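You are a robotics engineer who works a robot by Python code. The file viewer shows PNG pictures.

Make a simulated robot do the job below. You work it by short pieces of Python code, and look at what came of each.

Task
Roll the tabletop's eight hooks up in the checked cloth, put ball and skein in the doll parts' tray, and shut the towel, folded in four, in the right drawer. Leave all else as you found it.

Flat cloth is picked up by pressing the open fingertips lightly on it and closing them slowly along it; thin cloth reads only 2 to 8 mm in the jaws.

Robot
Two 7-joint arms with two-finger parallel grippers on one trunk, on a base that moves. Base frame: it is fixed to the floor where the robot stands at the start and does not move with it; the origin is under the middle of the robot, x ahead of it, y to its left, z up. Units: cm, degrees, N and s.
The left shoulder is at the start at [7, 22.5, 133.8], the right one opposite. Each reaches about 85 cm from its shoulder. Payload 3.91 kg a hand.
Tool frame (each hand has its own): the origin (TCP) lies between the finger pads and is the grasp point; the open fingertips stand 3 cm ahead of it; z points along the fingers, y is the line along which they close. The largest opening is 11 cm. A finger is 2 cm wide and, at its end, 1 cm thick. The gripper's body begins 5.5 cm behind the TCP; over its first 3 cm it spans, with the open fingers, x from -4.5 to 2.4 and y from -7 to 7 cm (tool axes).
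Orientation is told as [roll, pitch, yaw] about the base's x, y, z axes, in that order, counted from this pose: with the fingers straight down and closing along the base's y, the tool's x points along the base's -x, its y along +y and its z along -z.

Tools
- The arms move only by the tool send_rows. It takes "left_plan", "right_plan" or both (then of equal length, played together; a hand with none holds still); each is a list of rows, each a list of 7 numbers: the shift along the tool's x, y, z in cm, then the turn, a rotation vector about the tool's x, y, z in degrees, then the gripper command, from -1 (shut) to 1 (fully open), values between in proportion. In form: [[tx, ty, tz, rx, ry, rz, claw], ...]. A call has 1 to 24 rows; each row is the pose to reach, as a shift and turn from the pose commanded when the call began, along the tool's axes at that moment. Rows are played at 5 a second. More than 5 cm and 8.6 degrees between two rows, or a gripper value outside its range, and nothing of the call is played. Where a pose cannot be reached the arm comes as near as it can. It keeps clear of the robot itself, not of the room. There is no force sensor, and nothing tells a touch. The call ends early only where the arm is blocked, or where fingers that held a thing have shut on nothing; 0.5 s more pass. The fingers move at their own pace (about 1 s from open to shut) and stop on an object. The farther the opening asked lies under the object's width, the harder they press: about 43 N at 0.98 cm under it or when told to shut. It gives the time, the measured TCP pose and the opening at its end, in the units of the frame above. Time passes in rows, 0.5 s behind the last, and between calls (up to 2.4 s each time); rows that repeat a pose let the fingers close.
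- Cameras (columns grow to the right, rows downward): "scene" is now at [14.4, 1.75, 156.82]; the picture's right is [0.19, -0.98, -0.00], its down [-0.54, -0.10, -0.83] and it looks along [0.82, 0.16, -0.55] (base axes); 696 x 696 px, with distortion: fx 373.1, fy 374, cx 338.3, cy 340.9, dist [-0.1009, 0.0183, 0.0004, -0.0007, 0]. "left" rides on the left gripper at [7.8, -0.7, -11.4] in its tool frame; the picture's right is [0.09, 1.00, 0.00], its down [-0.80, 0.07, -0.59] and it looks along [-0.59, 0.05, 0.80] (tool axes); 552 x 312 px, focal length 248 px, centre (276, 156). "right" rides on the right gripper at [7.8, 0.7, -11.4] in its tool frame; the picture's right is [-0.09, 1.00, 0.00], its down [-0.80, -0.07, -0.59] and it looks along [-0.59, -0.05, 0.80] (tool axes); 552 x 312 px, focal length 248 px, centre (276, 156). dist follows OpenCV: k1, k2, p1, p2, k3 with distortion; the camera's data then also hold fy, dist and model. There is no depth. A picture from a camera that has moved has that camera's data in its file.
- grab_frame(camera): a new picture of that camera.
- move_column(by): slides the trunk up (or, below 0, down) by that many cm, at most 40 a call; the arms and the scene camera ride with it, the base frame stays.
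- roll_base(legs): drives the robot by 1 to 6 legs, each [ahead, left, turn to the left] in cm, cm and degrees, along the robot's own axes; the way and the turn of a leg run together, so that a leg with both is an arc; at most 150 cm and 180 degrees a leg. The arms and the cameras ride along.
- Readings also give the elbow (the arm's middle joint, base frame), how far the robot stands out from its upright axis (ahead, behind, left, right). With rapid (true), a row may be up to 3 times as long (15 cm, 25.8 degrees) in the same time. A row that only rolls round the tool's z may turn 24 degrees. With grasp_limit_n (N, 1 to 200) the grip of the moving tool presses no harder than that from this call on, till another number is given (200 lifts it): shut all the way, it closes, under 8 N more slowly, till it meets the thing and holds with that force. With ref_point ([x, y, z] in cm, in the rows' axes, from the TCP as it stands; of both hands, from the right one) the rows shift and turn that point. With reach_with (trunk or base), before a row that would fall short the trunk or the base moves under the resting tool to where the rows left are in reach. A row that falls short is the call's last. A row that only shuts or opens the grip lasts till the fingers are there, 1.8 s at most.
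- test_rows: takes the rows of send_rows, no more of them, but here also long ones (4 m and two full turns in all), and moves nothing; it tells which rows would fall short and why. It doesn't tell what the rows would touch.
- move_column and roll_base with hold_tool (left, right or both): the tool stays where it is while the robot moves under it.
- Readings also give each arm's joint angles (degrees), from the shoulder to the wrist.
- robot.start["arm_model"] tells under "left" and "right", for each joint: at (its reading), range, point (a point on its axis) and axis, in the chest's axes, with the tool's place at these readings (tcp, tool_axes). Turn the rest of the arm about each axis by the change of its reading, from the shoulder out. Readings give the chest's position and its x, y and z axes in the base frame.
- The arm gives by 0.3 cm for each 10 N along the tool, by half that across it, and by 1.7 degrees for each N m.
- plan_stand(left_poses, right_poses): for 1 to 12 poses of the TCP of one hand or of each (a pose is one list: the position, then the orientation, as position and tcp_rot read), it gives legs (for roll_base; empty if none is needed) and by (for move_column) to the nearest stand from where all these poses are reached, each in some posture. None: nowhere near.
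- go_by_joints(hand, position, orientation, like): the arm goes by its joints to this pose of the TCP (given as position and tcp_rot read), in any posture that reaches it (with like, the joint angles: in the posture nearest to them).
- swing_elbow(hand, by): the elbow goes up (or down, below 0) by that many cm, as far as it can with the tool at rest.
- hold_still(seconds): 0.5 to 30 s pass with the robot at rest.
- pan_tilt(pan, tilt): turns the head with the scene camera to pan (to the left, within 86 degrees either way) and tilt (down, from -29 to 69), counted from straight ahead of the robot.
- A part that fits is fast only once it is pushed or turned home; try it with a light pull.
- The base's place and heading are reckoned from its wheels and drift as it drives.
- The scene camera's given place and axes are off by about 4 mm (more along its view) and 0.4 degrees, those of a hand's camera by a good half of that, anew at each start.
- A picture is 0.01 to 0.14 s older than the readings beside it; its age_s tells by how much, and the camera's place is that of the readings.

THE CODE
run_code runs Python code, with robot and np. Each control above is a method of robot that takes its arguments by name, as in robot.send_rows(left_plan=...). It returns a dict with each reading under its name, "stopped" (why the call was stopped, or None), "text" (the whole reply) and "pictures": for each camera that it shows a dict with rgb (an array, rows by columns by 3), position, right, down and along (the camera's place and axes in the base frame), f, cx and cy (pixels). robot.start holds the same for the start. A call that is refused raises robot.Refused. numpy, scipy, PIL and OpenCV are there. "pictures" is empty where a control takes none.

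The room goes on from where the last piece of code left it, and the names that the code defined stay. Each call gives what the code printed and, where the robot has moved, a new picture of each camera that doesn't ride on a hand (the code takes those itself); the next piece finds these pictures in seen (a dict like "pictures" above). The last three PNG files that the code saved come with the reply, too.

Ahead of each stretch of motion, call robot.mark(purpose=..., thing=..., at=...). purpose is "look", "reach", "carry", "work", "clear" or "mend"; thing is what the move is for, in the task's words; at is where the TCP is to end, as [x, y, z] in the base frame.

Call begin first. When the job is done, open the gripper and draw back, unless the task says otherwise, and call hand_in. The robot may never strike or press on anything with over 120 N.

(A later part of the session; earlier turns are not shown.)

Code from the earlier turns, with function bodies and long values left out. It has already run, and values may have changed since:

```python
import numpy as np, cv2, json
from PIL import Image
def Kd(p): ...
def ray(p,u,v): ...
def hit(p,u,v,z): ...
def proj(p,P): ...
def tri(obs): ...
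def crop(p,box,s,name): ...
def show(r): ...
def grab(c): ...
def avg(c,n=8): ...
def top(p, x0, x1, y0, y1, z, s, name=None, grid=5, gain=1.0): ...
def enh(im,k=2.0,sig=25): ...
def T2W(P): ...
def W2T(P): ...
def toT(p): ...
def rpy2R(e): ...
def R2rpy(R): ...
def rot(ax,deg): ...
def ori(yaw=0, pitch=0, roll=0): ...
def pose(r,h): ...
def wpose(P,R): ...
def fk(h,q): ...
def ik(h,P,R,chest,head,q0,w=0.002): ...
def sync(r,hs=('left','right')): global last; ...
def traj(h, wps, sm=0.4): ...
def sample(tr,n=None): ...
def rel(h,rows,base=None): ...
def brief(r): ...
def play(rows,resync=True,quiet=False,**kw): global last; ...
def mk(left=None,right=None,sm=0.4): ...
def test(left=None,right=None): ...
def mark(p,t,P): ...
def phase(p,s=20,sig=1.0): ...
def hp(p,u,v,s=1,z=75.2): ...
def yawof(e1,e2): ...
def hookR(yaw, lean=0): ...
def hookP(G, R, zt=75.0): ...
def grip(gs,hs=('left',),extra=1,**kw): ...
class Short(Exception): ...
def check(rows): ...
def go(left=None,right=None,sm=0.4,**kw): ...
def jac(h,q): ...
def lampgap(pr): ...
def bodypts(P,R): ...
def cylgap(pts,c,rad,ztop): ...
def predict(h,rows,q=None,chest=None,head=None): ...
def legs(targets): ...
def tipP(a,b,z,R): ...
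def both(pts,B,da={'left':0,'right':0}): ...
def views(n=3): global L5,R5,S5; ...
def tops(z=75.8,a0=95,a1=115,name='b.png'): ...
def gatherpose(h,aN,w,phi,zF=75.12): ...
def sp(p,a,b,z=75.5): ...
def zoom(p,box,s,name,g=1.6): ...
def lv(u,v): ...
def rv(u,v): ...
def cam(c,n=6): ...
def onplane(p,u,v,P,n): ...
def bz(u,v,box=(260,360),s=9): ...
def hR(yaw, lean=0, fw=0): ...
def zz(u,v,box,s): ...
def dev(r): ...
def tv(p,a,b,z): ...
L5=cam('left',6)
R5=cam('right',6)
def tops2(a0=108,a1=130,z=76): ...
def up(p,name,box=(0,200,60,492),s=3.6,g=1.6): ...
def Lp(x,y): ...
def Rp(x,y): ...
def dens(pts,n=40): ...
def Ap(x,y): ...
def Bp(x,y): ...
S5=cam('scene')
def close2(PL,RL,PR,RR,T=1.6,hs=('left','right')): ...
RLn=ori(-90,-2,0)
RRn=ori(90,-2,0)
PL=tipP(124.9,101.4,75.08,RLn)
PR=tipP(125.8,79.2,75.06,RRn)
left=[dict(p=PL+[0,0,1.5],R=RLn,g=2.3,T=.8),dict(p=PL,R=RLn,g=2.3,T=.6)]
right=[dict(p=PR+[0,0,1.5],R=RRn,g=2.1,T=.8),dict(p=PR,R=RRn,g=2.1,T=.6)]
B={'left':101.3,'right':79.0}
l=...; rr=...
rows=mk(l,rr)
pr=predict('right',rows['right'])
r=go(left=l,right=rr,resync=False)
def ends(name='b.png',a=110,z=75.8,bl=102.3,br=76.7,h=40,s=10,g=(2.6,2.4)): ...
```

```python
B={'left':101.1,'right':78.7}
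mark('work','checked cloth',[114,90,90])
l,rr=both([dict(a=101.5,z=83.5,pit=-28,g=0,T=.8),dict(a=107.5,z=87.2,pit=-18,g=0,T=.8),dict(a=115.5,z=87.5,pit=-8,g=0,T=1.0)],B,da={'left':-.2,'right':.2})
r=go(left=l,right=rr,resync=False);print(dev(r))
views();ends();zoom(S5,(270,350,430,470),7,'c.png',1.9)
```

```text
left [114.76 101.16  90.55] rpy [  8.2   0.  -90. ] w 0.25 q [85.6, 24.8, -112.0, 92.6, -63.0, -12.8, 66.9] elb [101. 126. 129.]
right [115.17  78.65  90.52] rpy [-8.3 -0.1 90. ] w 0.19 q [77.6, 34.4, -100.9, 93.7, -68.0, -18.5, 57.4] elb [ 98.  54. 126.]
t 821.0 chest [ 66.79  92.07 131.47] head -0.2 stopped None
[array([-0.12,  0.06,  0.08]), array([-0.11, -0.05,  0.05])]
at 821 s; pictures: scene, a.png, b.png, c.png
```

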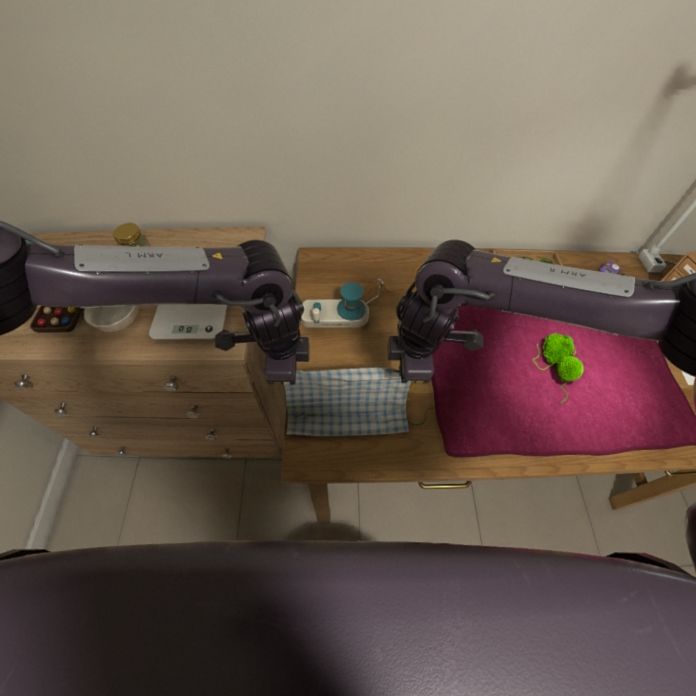

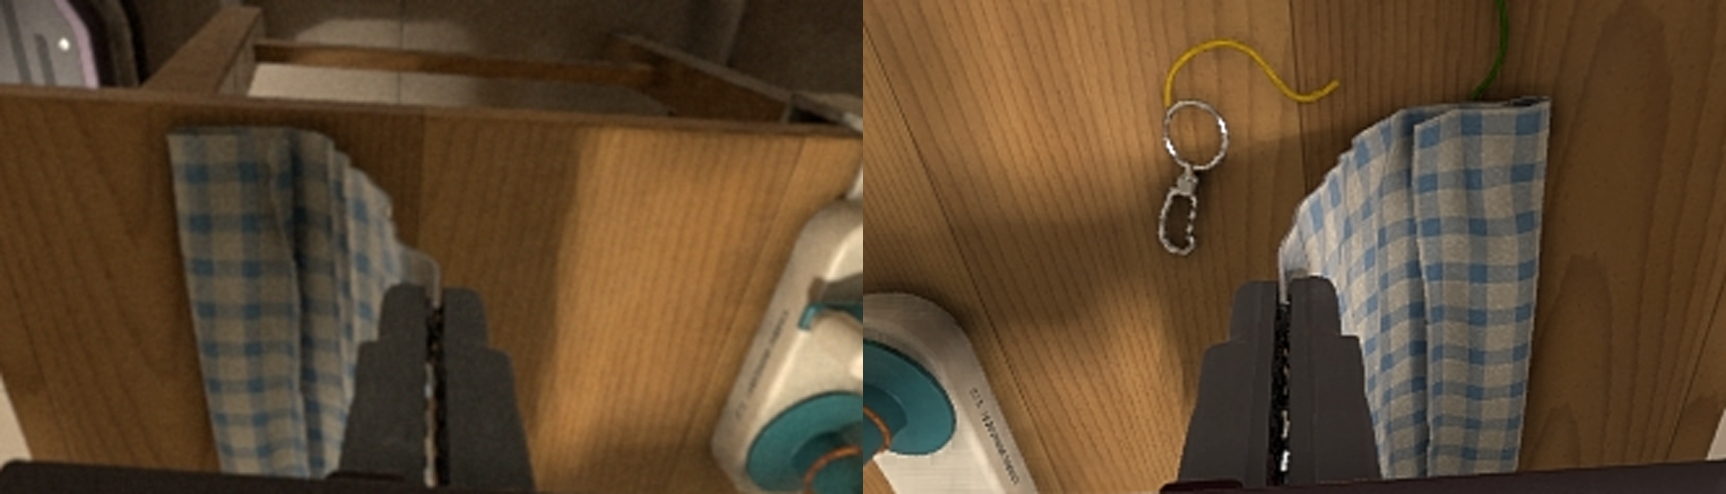

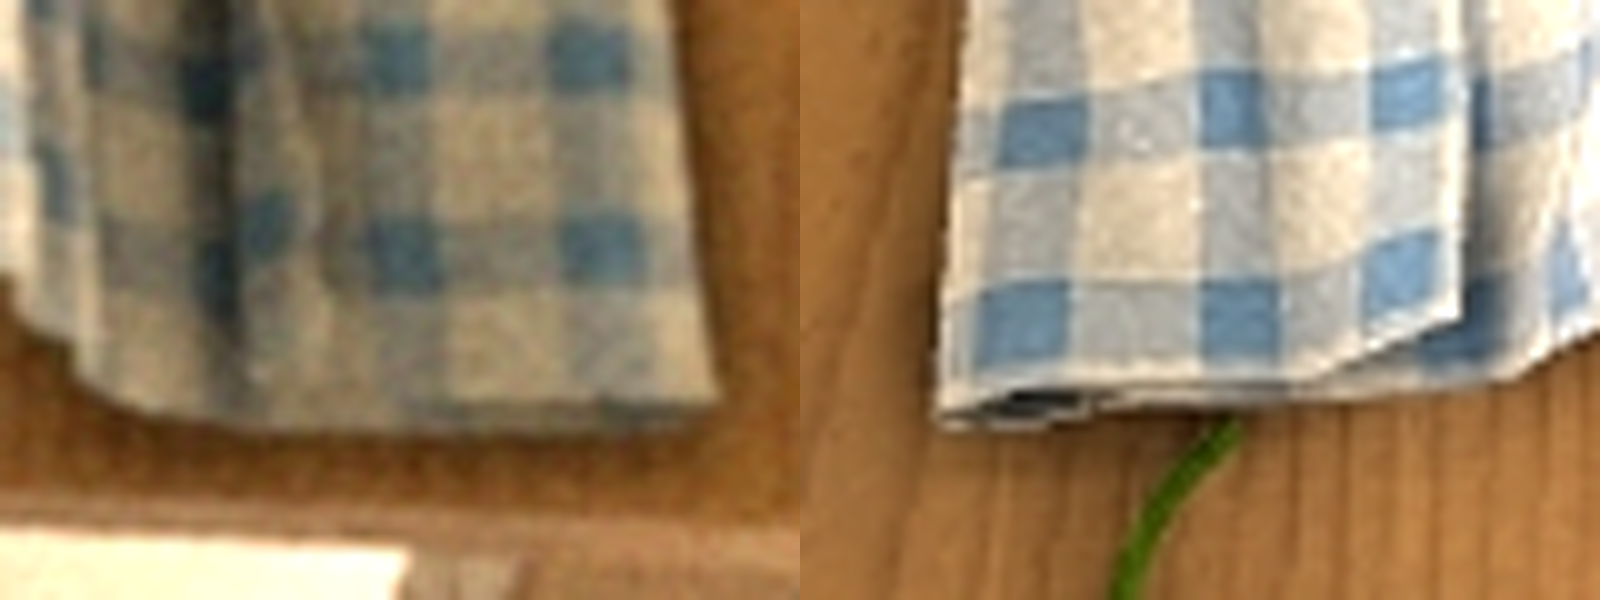

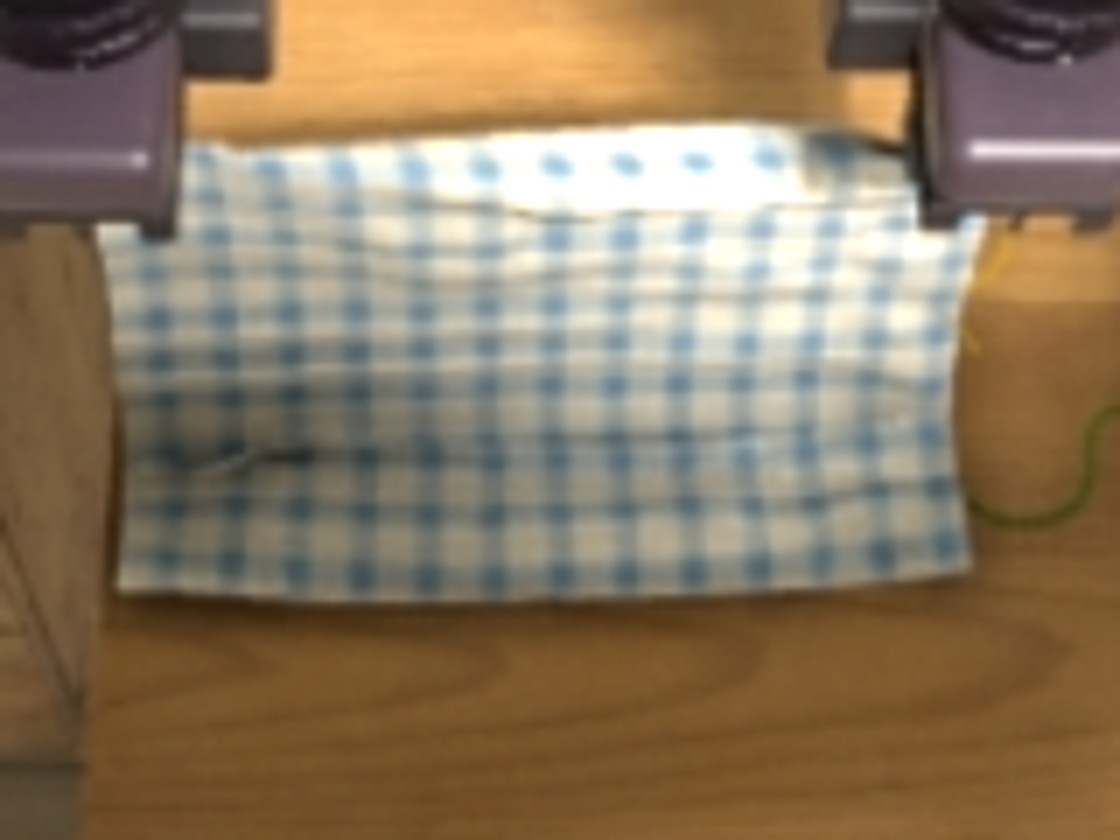

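```python
l,rr=both([dict(a=112.3,z=88.8,pit=-10,g=0,T=.8),dict(a=110.3,z=90.5,pit=-10,g=0,T=1.2)],B,da={'left':-.2,'right':.2})
r=go(left=l,right=rr,resync=False);print(dev(r))
views();ends(a=108);top(S5,98,120,72,108,76,25,'c.png',grid=2,gain=1.8)
```

```text
left [109.54 101.12  93.48] rpy [  9.7  -0.1 -90.1] w 0.25 q [88.8, 29.0, -111.4, 107.7, -66.9, -17.2, 76.9] elb [100. 128. 130.]
right [109.92  78.68  93.49] rpy [-9.7  0.2 90. ] w 0.19 q [78.9, 39.6, -99.4, 109.0, -73.4, -22.7, 67.4] elb [ 97.  52. 126.]
t 823.9 chest [ 66.76  92.07 131.35] head -0.2 stopped None
[array([-0.04,  0.02,  0.03]), array([-0.06, -0.02,  0.04])]
at 824 s; pictures: scene, a.png, b.png, c.png
```

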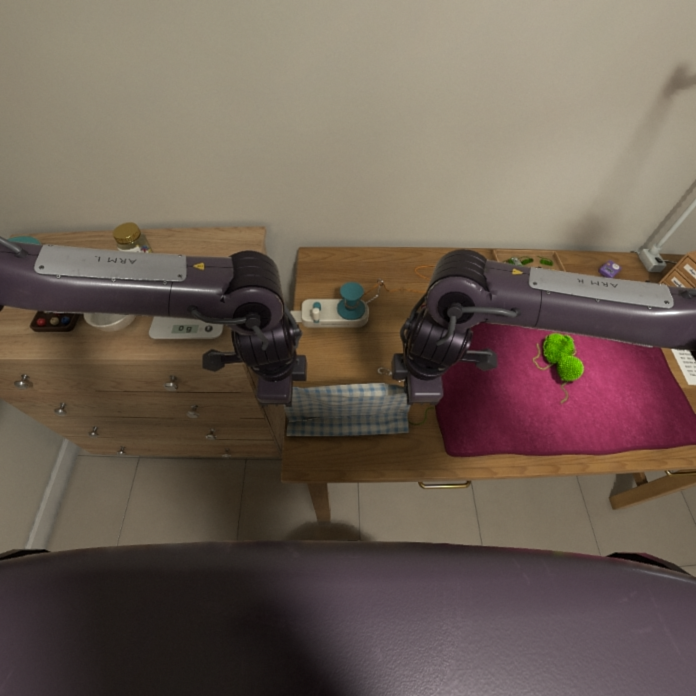

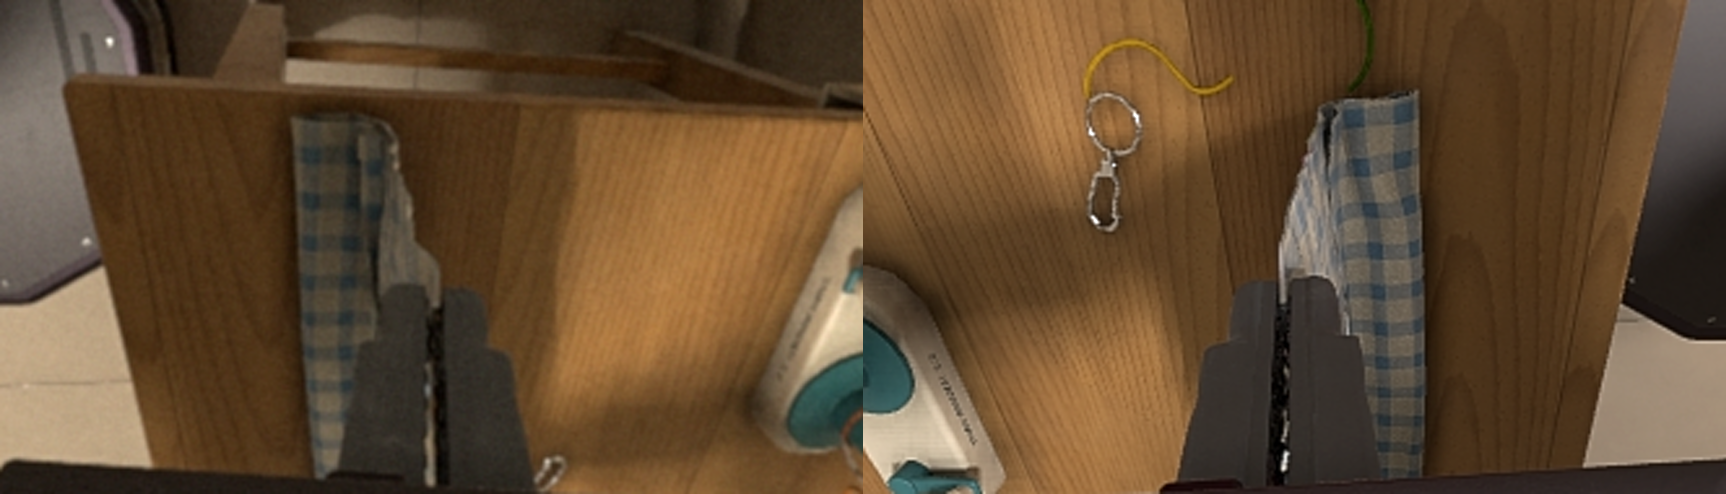

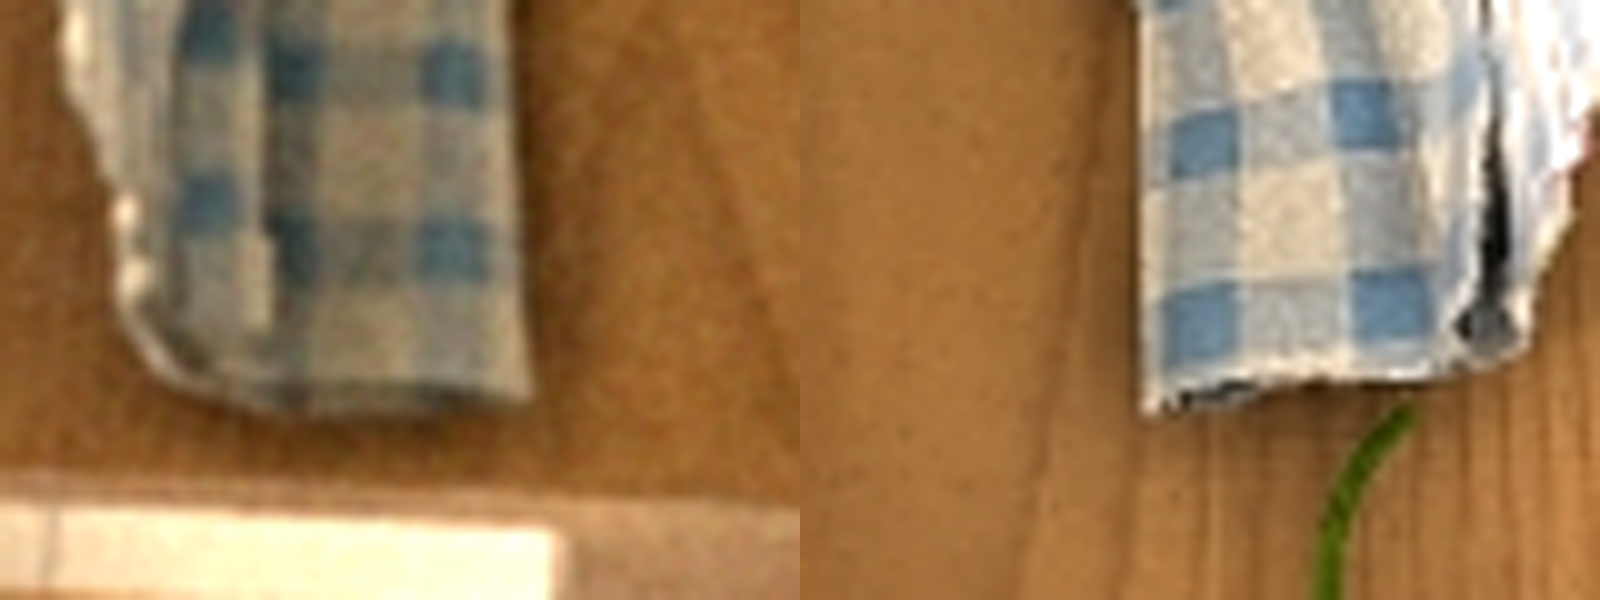

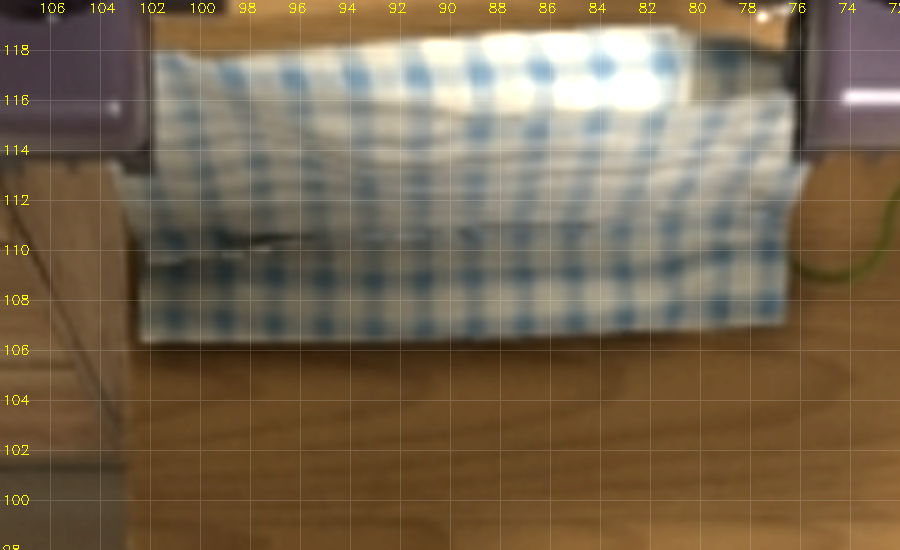

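```python
l,rr=both([dict(a=108.6,z=91.8,pit=-12,g=0,T=1.2)],B,da={'left':-.1,'right':0})
rr[0]['p']=rr[0]['p']+[0,0,.2]
r=go(left=l,right=rr,resync=False);print(dev(r))
views();ends(a=107);top(S5,98,120,72,108,76,25,'c.png',grid=2,gain=1.8)
```

```text
left [107.88 101.13  94.76] rpy [ 12.   -0.1 -90.1] w 0.25 q [89.9, 30.2, -111.0, 113.4, -68.6, -20.4, 81.2] elb [100. 128. 131.]
right [107.94  78.64  94.97] rpy [-11.7   0.   90. ] w 0.19 q [83.6, 41.2, -103.6, 116.1, -72.4, -23.5, 72.9] elb [ 97.  51. 128.]
t 826.0 chest [ 66.74  92.08 131.36] head -0.2 stopped None
[array([0.  , 0.03, 0.03]), array([-0.03, -0.06,  0.04])]
at 826 s; pictures: scene, a.png, b.png, c.png
```

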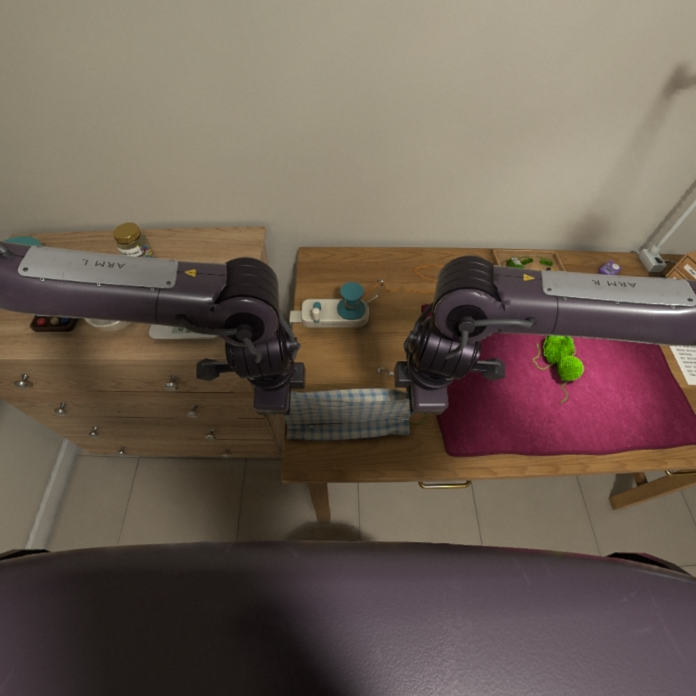

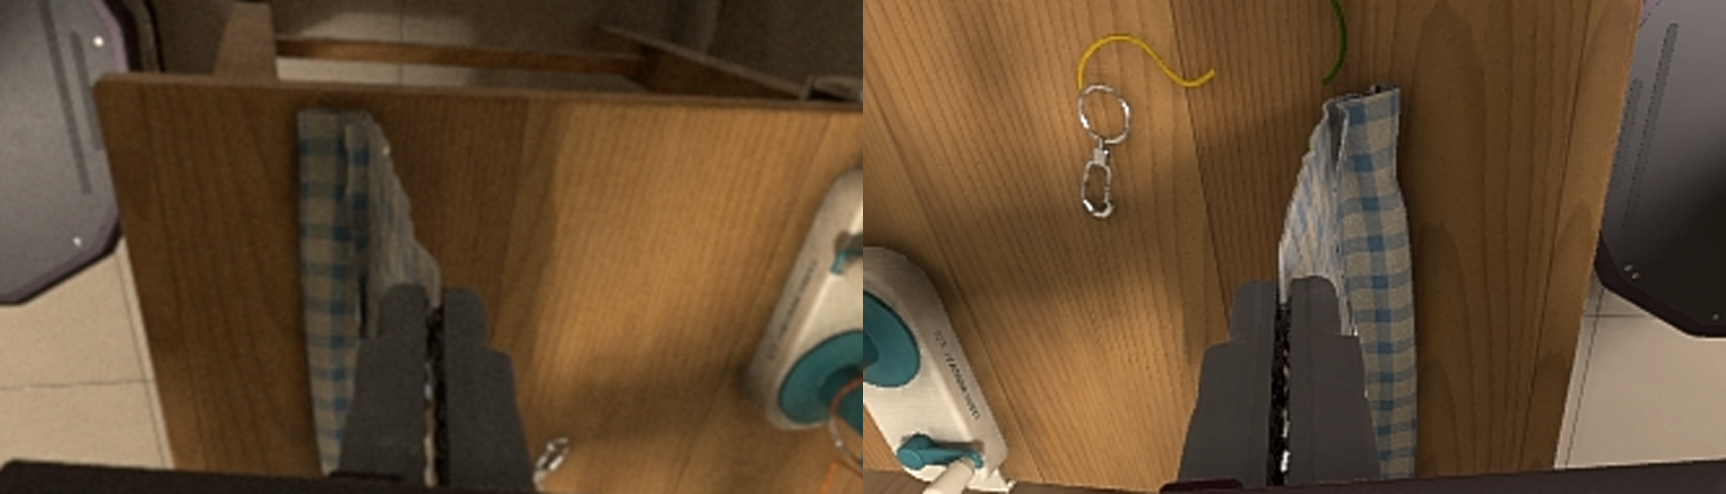

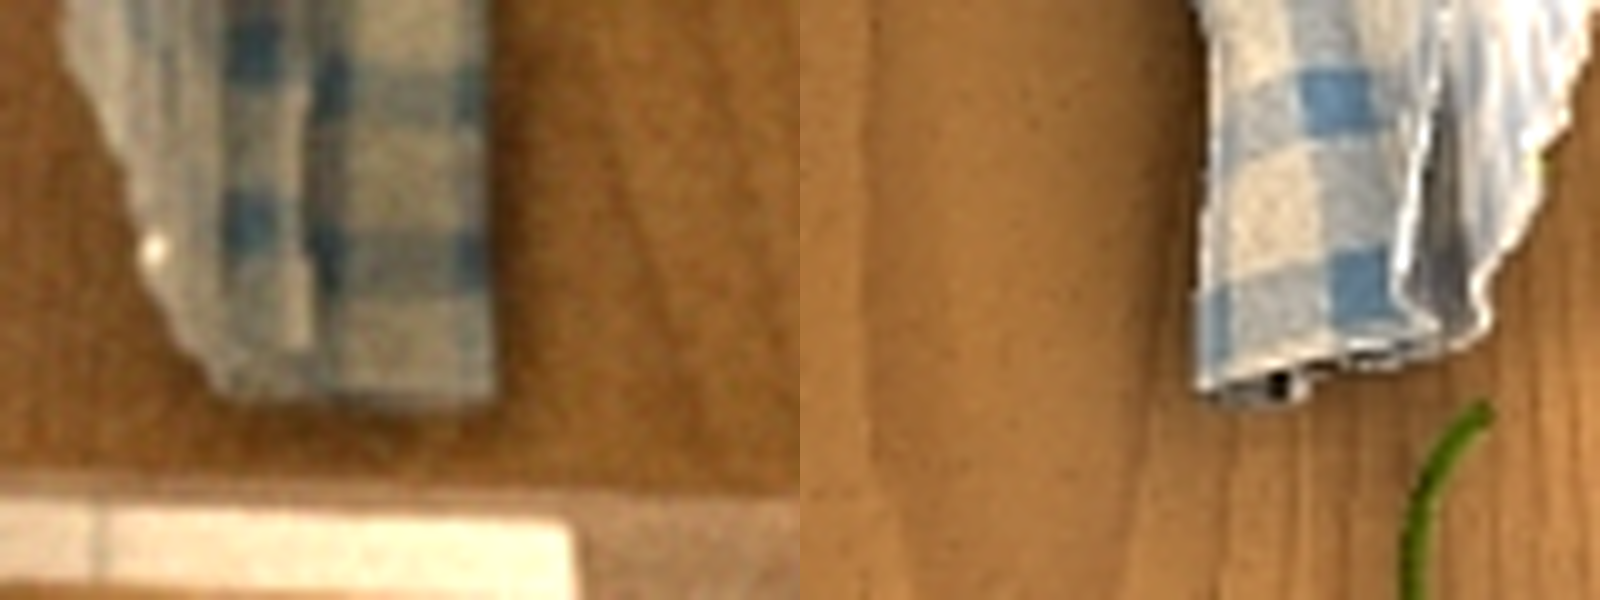

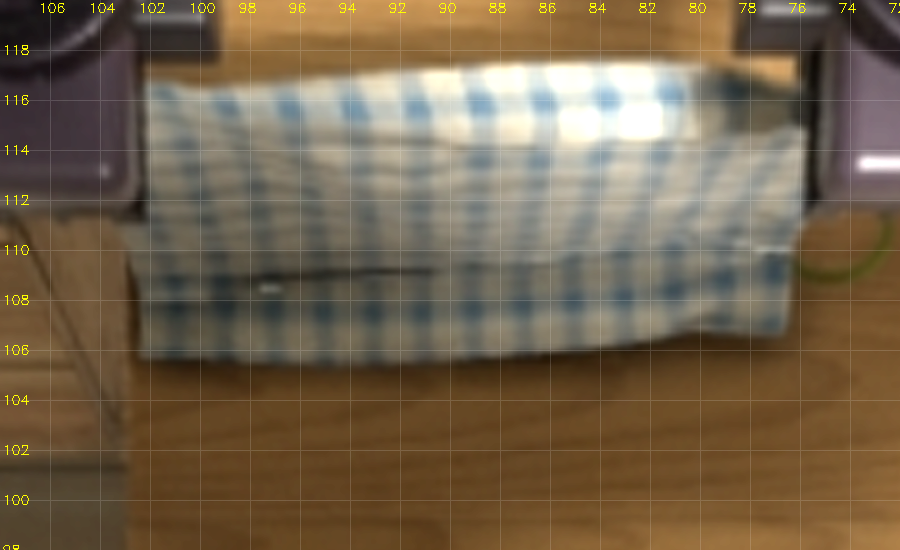

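```python
B={'left':101.1,'right':78.6}
mark('work','checked cloth',[95,90,81])
l,rr=both([dict(a=104.5,z=91.3,pit=-20,g=0,T=.8),dict(a=100,z=89,pit=-27,g=0,T=.8),dict(a=96.3,z=85,pit=-33,g=0,T=.8),dict(a=94.3,z=79.5,pit=-36,g=0,T=.9)],B,da={'left':-.2,'right':.2})
rows=mk(l,rr);pr=predict('right',rows['right']);print(lampgap(pr),pr[-1][0].round(),pr[-1][1][3].round())
test(l,rr)
```

```text
20.45326483826237 [  73.   17. -147.  120.  -35.  -78.   88.] [100.  61. 121.]
19 rows: every row is in reach
at 826 s; pictures: scene
```

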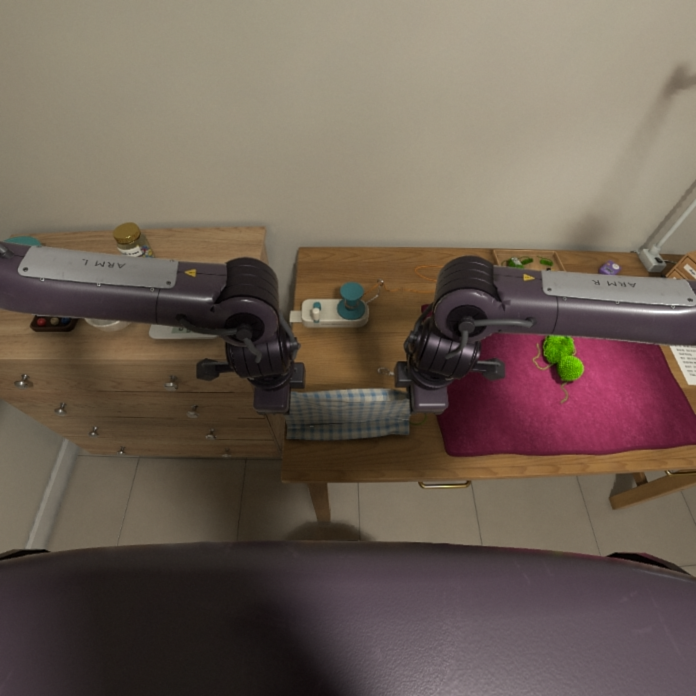

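```python
r=go(left=l,right=rr,resync=False);print(dev(r))
views();ends(a=107.5);top(S5,92,114,72,108,76,25,'c.png',grid=2,gain=1.8)
```

```text
left [ 92.35 101.18  81.89] rpy [ 35.7   0.  -89.9] w 0.25 q [65.6, 0.5, -140.0, 111.6, -83.3, -71.6, 136.7] elb [100. 114. 118.]
right [92.74 78.58 81.97] rpy [-35.8   0.   90. ] w 0.19 q [72.2, 15.8, -146.3, 119.7, -44.5, -78.0, 97.8] elb [100.  63. 121.]
t 830.4 chest [ 66.6   92.07 131.42] head -0.2 stopped None
[array([ 0.02,  0.08, -0.04]), array([ 0.  , -0.02,  0.04])]
at 831 s; pictures: scene, a.png, b.png, c.png
```

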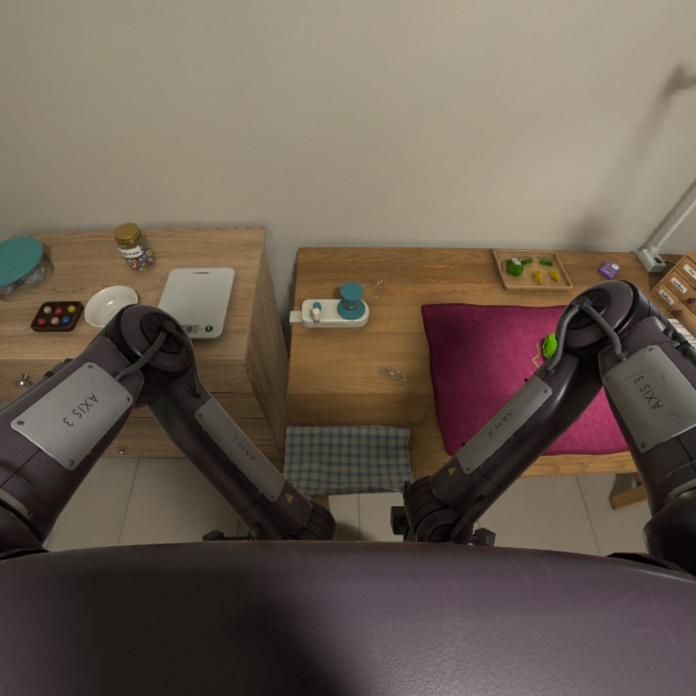

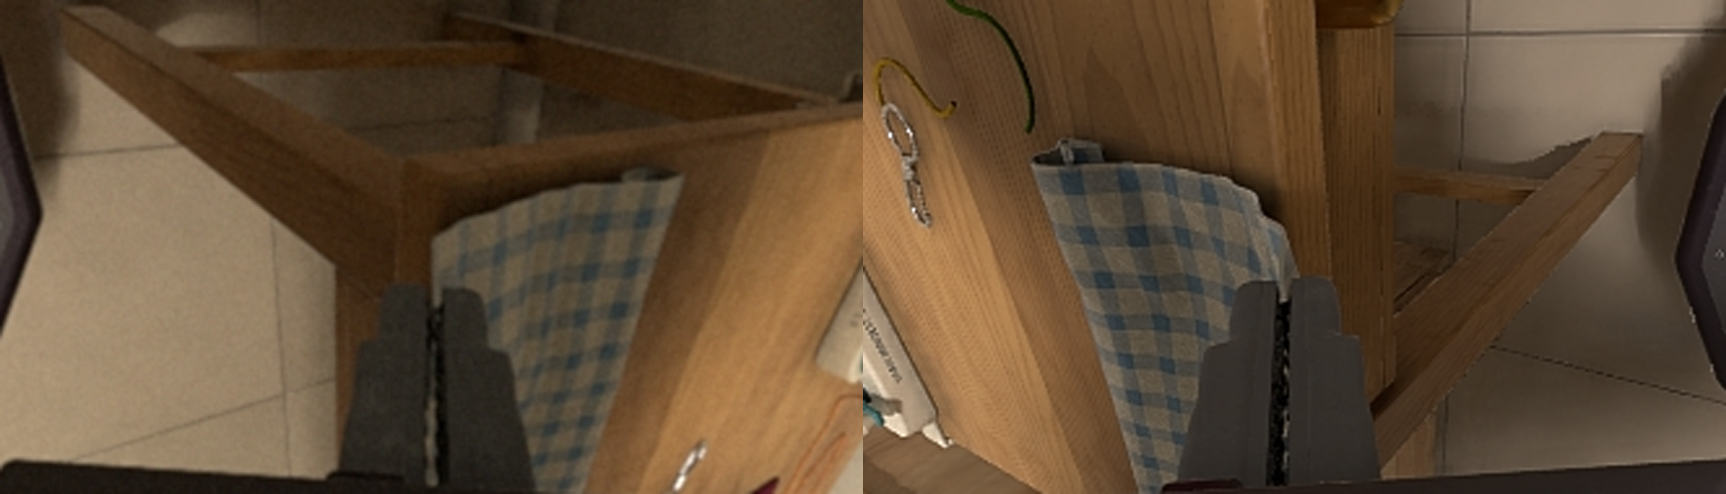

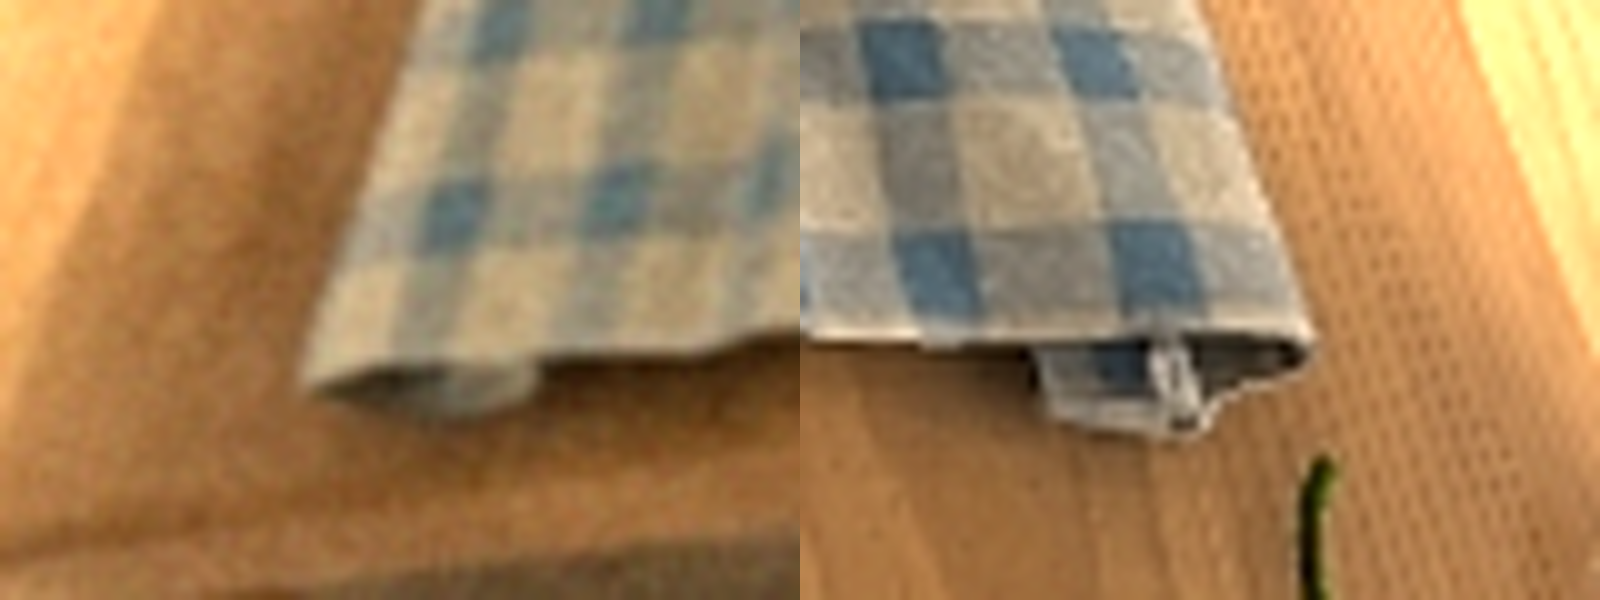

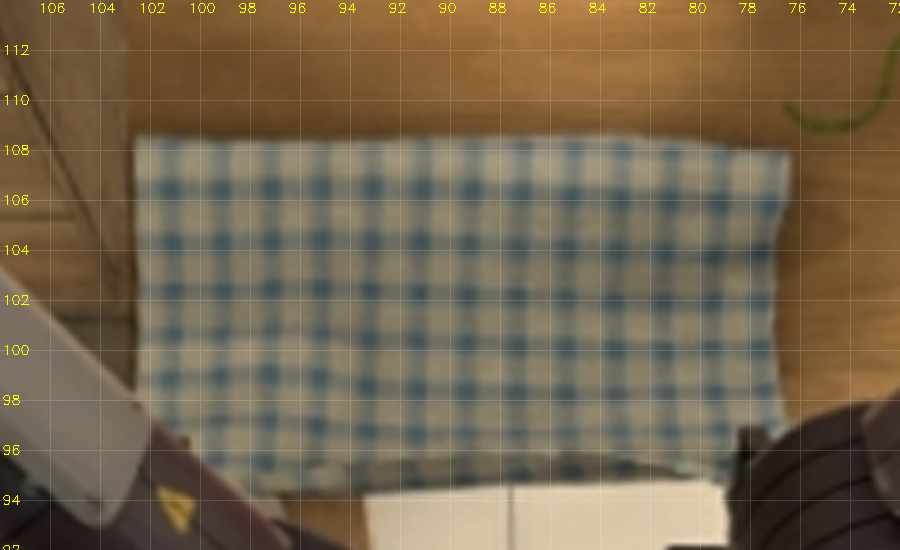

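```python
mark('reach','checked cloth',[107.2,90,84])
l,rr=both([dict(a=94.8,z=78,pit=-36,g=0,T=.4),dict(a=94.8,z=77.8,pit=-36,g=2.2,T=.6),dict(a=95,z=82,pit=-33,g=3,T=.6),dict(a=101,z=84,pit=-20,g=4.5,T=.9),dict(a=107,z=81.5,pit=-3,g=5,T=1.1)],{'left':100.9,'right':78.3})
r=go(left=l,right=rr,resync=False);print(dev(r))
views();ends(a=107.5,h=50,s=8)
Image.fromarray(np.hstack([top(L5,98,114,90,108,75.8,45,grid=1,gain=2.2),top(R5,98,114,72,90,75.8,45,grid=1,gain=2.)])).save('c.png')
```

```text
Traceback (most recent call last):
  File "code188", line 3, in <module>
    r=go(left=l,right=rr,resync=False);print(dev(r))
  File "code32", line 8, in go
    rows=mk(left,right,sm);check(rows);return play(rows,**kw)
                           ~~~~~^^^^^^
  File "code32", line 6, in check
    if 'every row' not in r['text']: raise Short(r['text'])
                                     ^^^^^^^^^^^^^^^^^^^^^^
Short: right hand would fall short: row 2, 3, 4, 5, 6 (row 2: joint 3 at its end (1 is at the shoulder); short by 0.5 cm and 0.0 degrees; another posture of the arm reaches the last pose; with reach_with the robot looks for a place from which the rows are in reach)
at 831 s; pictures: scene
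```

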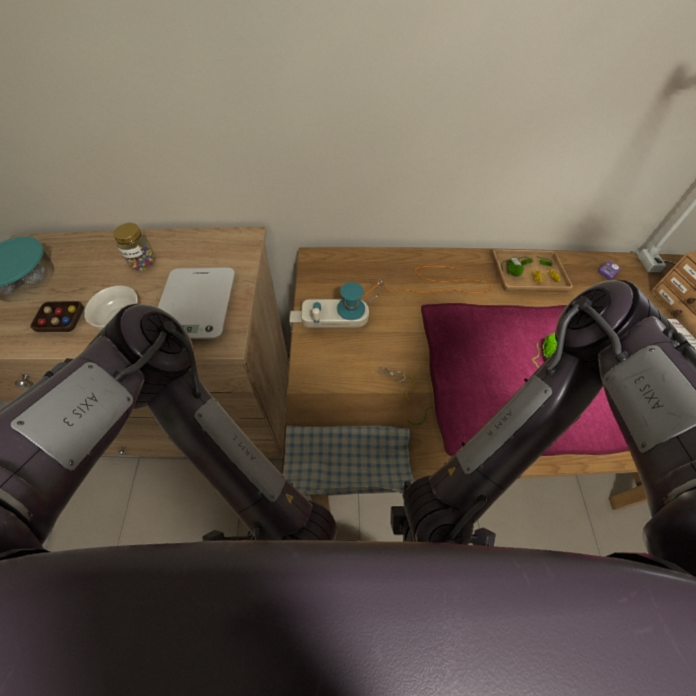

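```python
l,rr=both([dict(a=94.6,z=79.6,pit=-35,g=2.2,T=.7),dict(a=94.8,z=82.5,pit=-33,g=3,T=.6),dict(a=101,z=84.5,pit=-20,g=4.5,T=.9),dict(a=107,z=81.5,pit=-3,g=5,T=1.1)],{'left':100.9,'right':78.5})
r=go(left=l,right=rr,resync=False);print(dev(r))
views();ends(a=107.5,h=50,s=8)
Image.fromarray(np.hstack([top(L5,98,114,90,108,75.8,45,grid=1,gain=2.2),top(R5,98,114,72,90,75.8,45,grid=1,gain=2.)])).save('c.png')
```

```text
left [106.82 100.92  84.56] rpy [  3.2   0.2 -90.1] w 5.12 q [82.6, 22.5, -121.7, 97.9, -55.7, -14.6, 73.6] elb [101. 125. 127.]
right [106.77  78.44  84.55] rpy [-3.1  0.1 90. ] w 4.9 q [81.6, 32.3, -120.6, 101.3, -55.4, -16.6, 66.7] elb [ 99.  55. 127.]
t 835.5 chest [ 66.76  92.08 131.53] head -0.2 stopped None
[array([-0.02,  0.02,  0.06]), array([-0.07, -0.06,  0.05])]
at 836 s; pictures: scene, a.png, b.png, c.png
```

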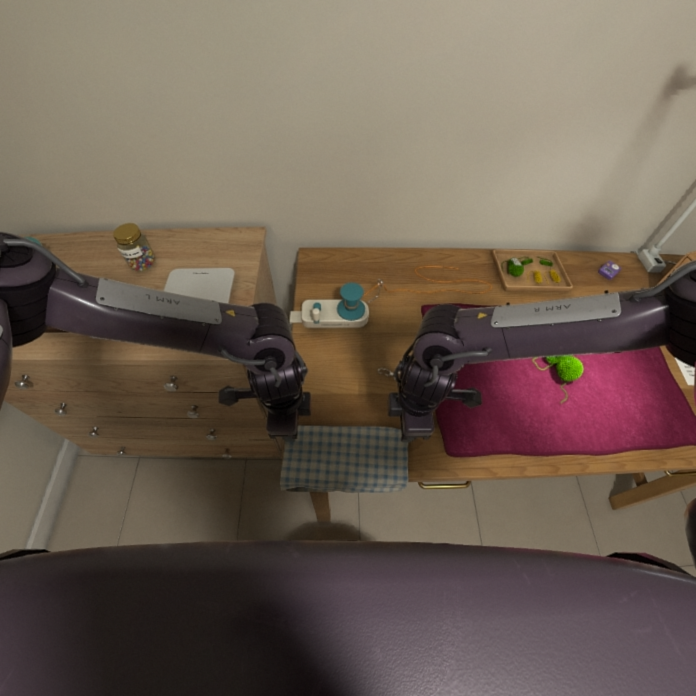

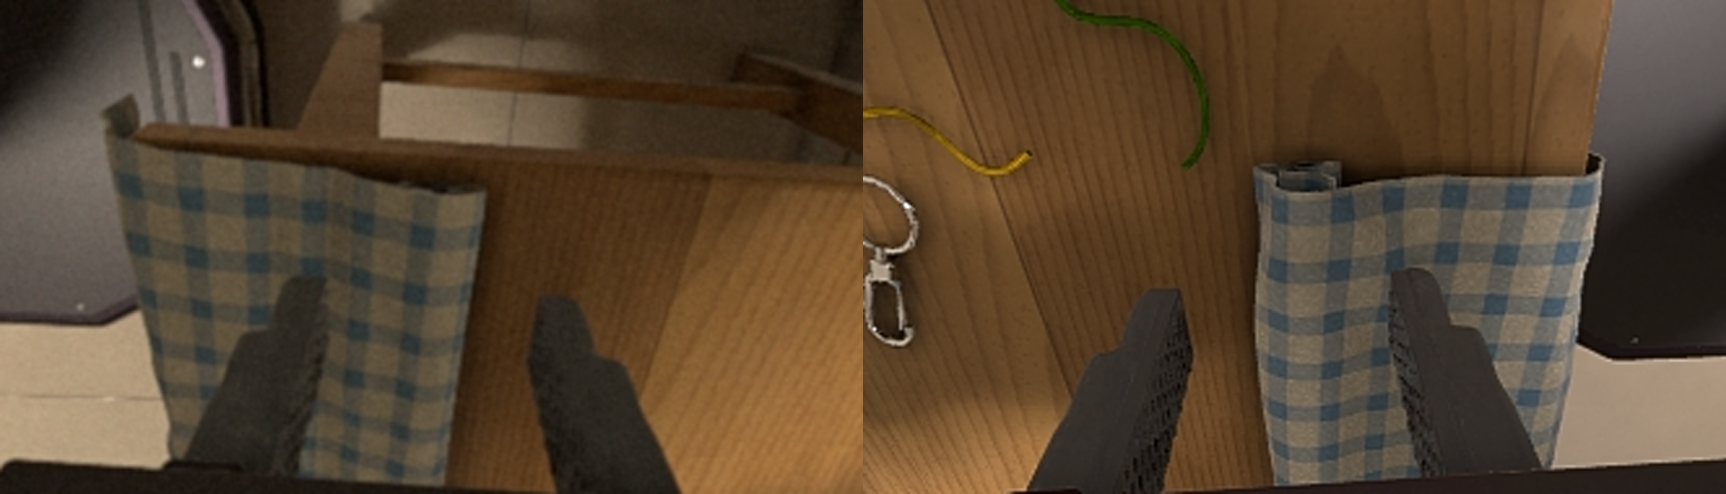

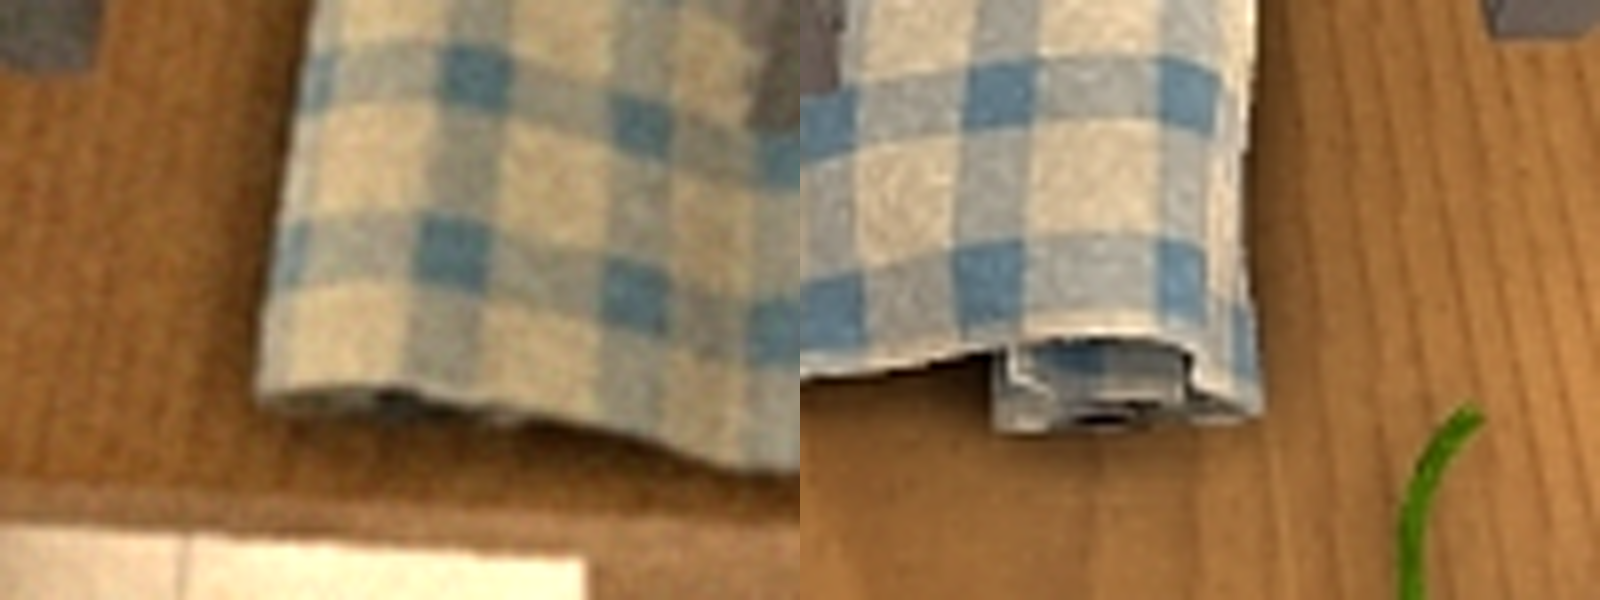

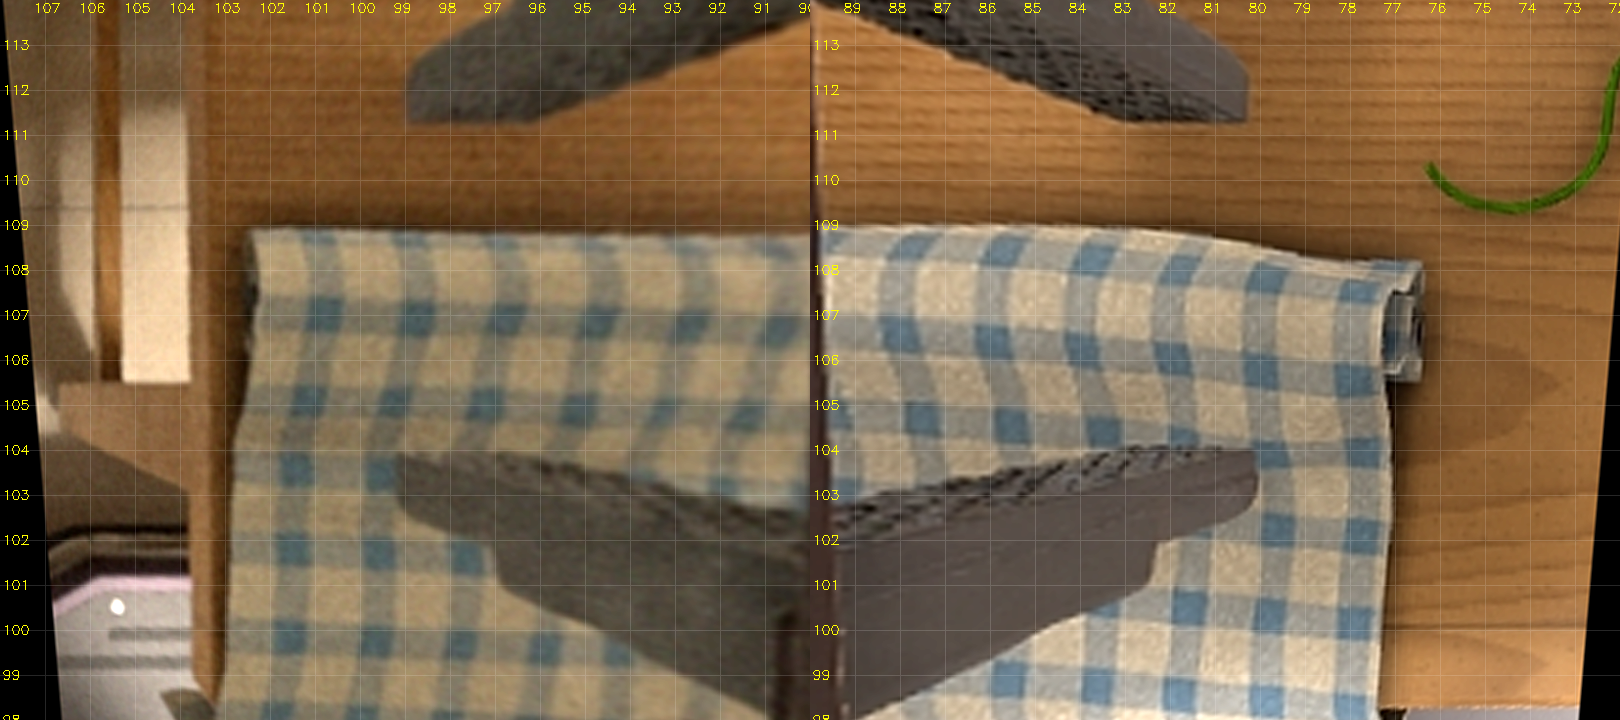

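```python
RLn=ori(-90,2,0);RRn=ori(90,2,0)
PL=tipP(107.3,101.0,75.25,RLn);PR=tipP(106.85,78.3,75.22,RRn)
left=[dict(p=PL+[0,0,2],R=RLn,g=4.5,T=.8),dict(p=PL,R=RLn,g=4.5,T=.7)]
right=[dict(p=PR+[0,0,2],R=RRn,g=4.3,T=.8),dict(p=PR,R=RRn,g=4.3,T=.7)]
r=go(left=left,right=right,resync=False,quiet=True);print(dev(r))
r=grip([2.6,1.4],hs=('left','right'),extra=0,quiet=True,grasp_limit_n=20);print(r['left_width'],r['right_width'],dev(r),r['t'])
views();ends(a=107.5,h=50,s=8);top(S5,92,114,72,108,76,25,'c.png',grid=2,gain=1.8)
```

```text
[array([-0.07, -0.01,  0.02]), array([-0.13, -0.07,  0.02])]
1.43 1.43 [array([-0.04,  0.03,  0.03]), array([-0.04, -0.01,  0.06])] 848.1
at 848 s; pictures: scene, a.png, b.png, c.png
```

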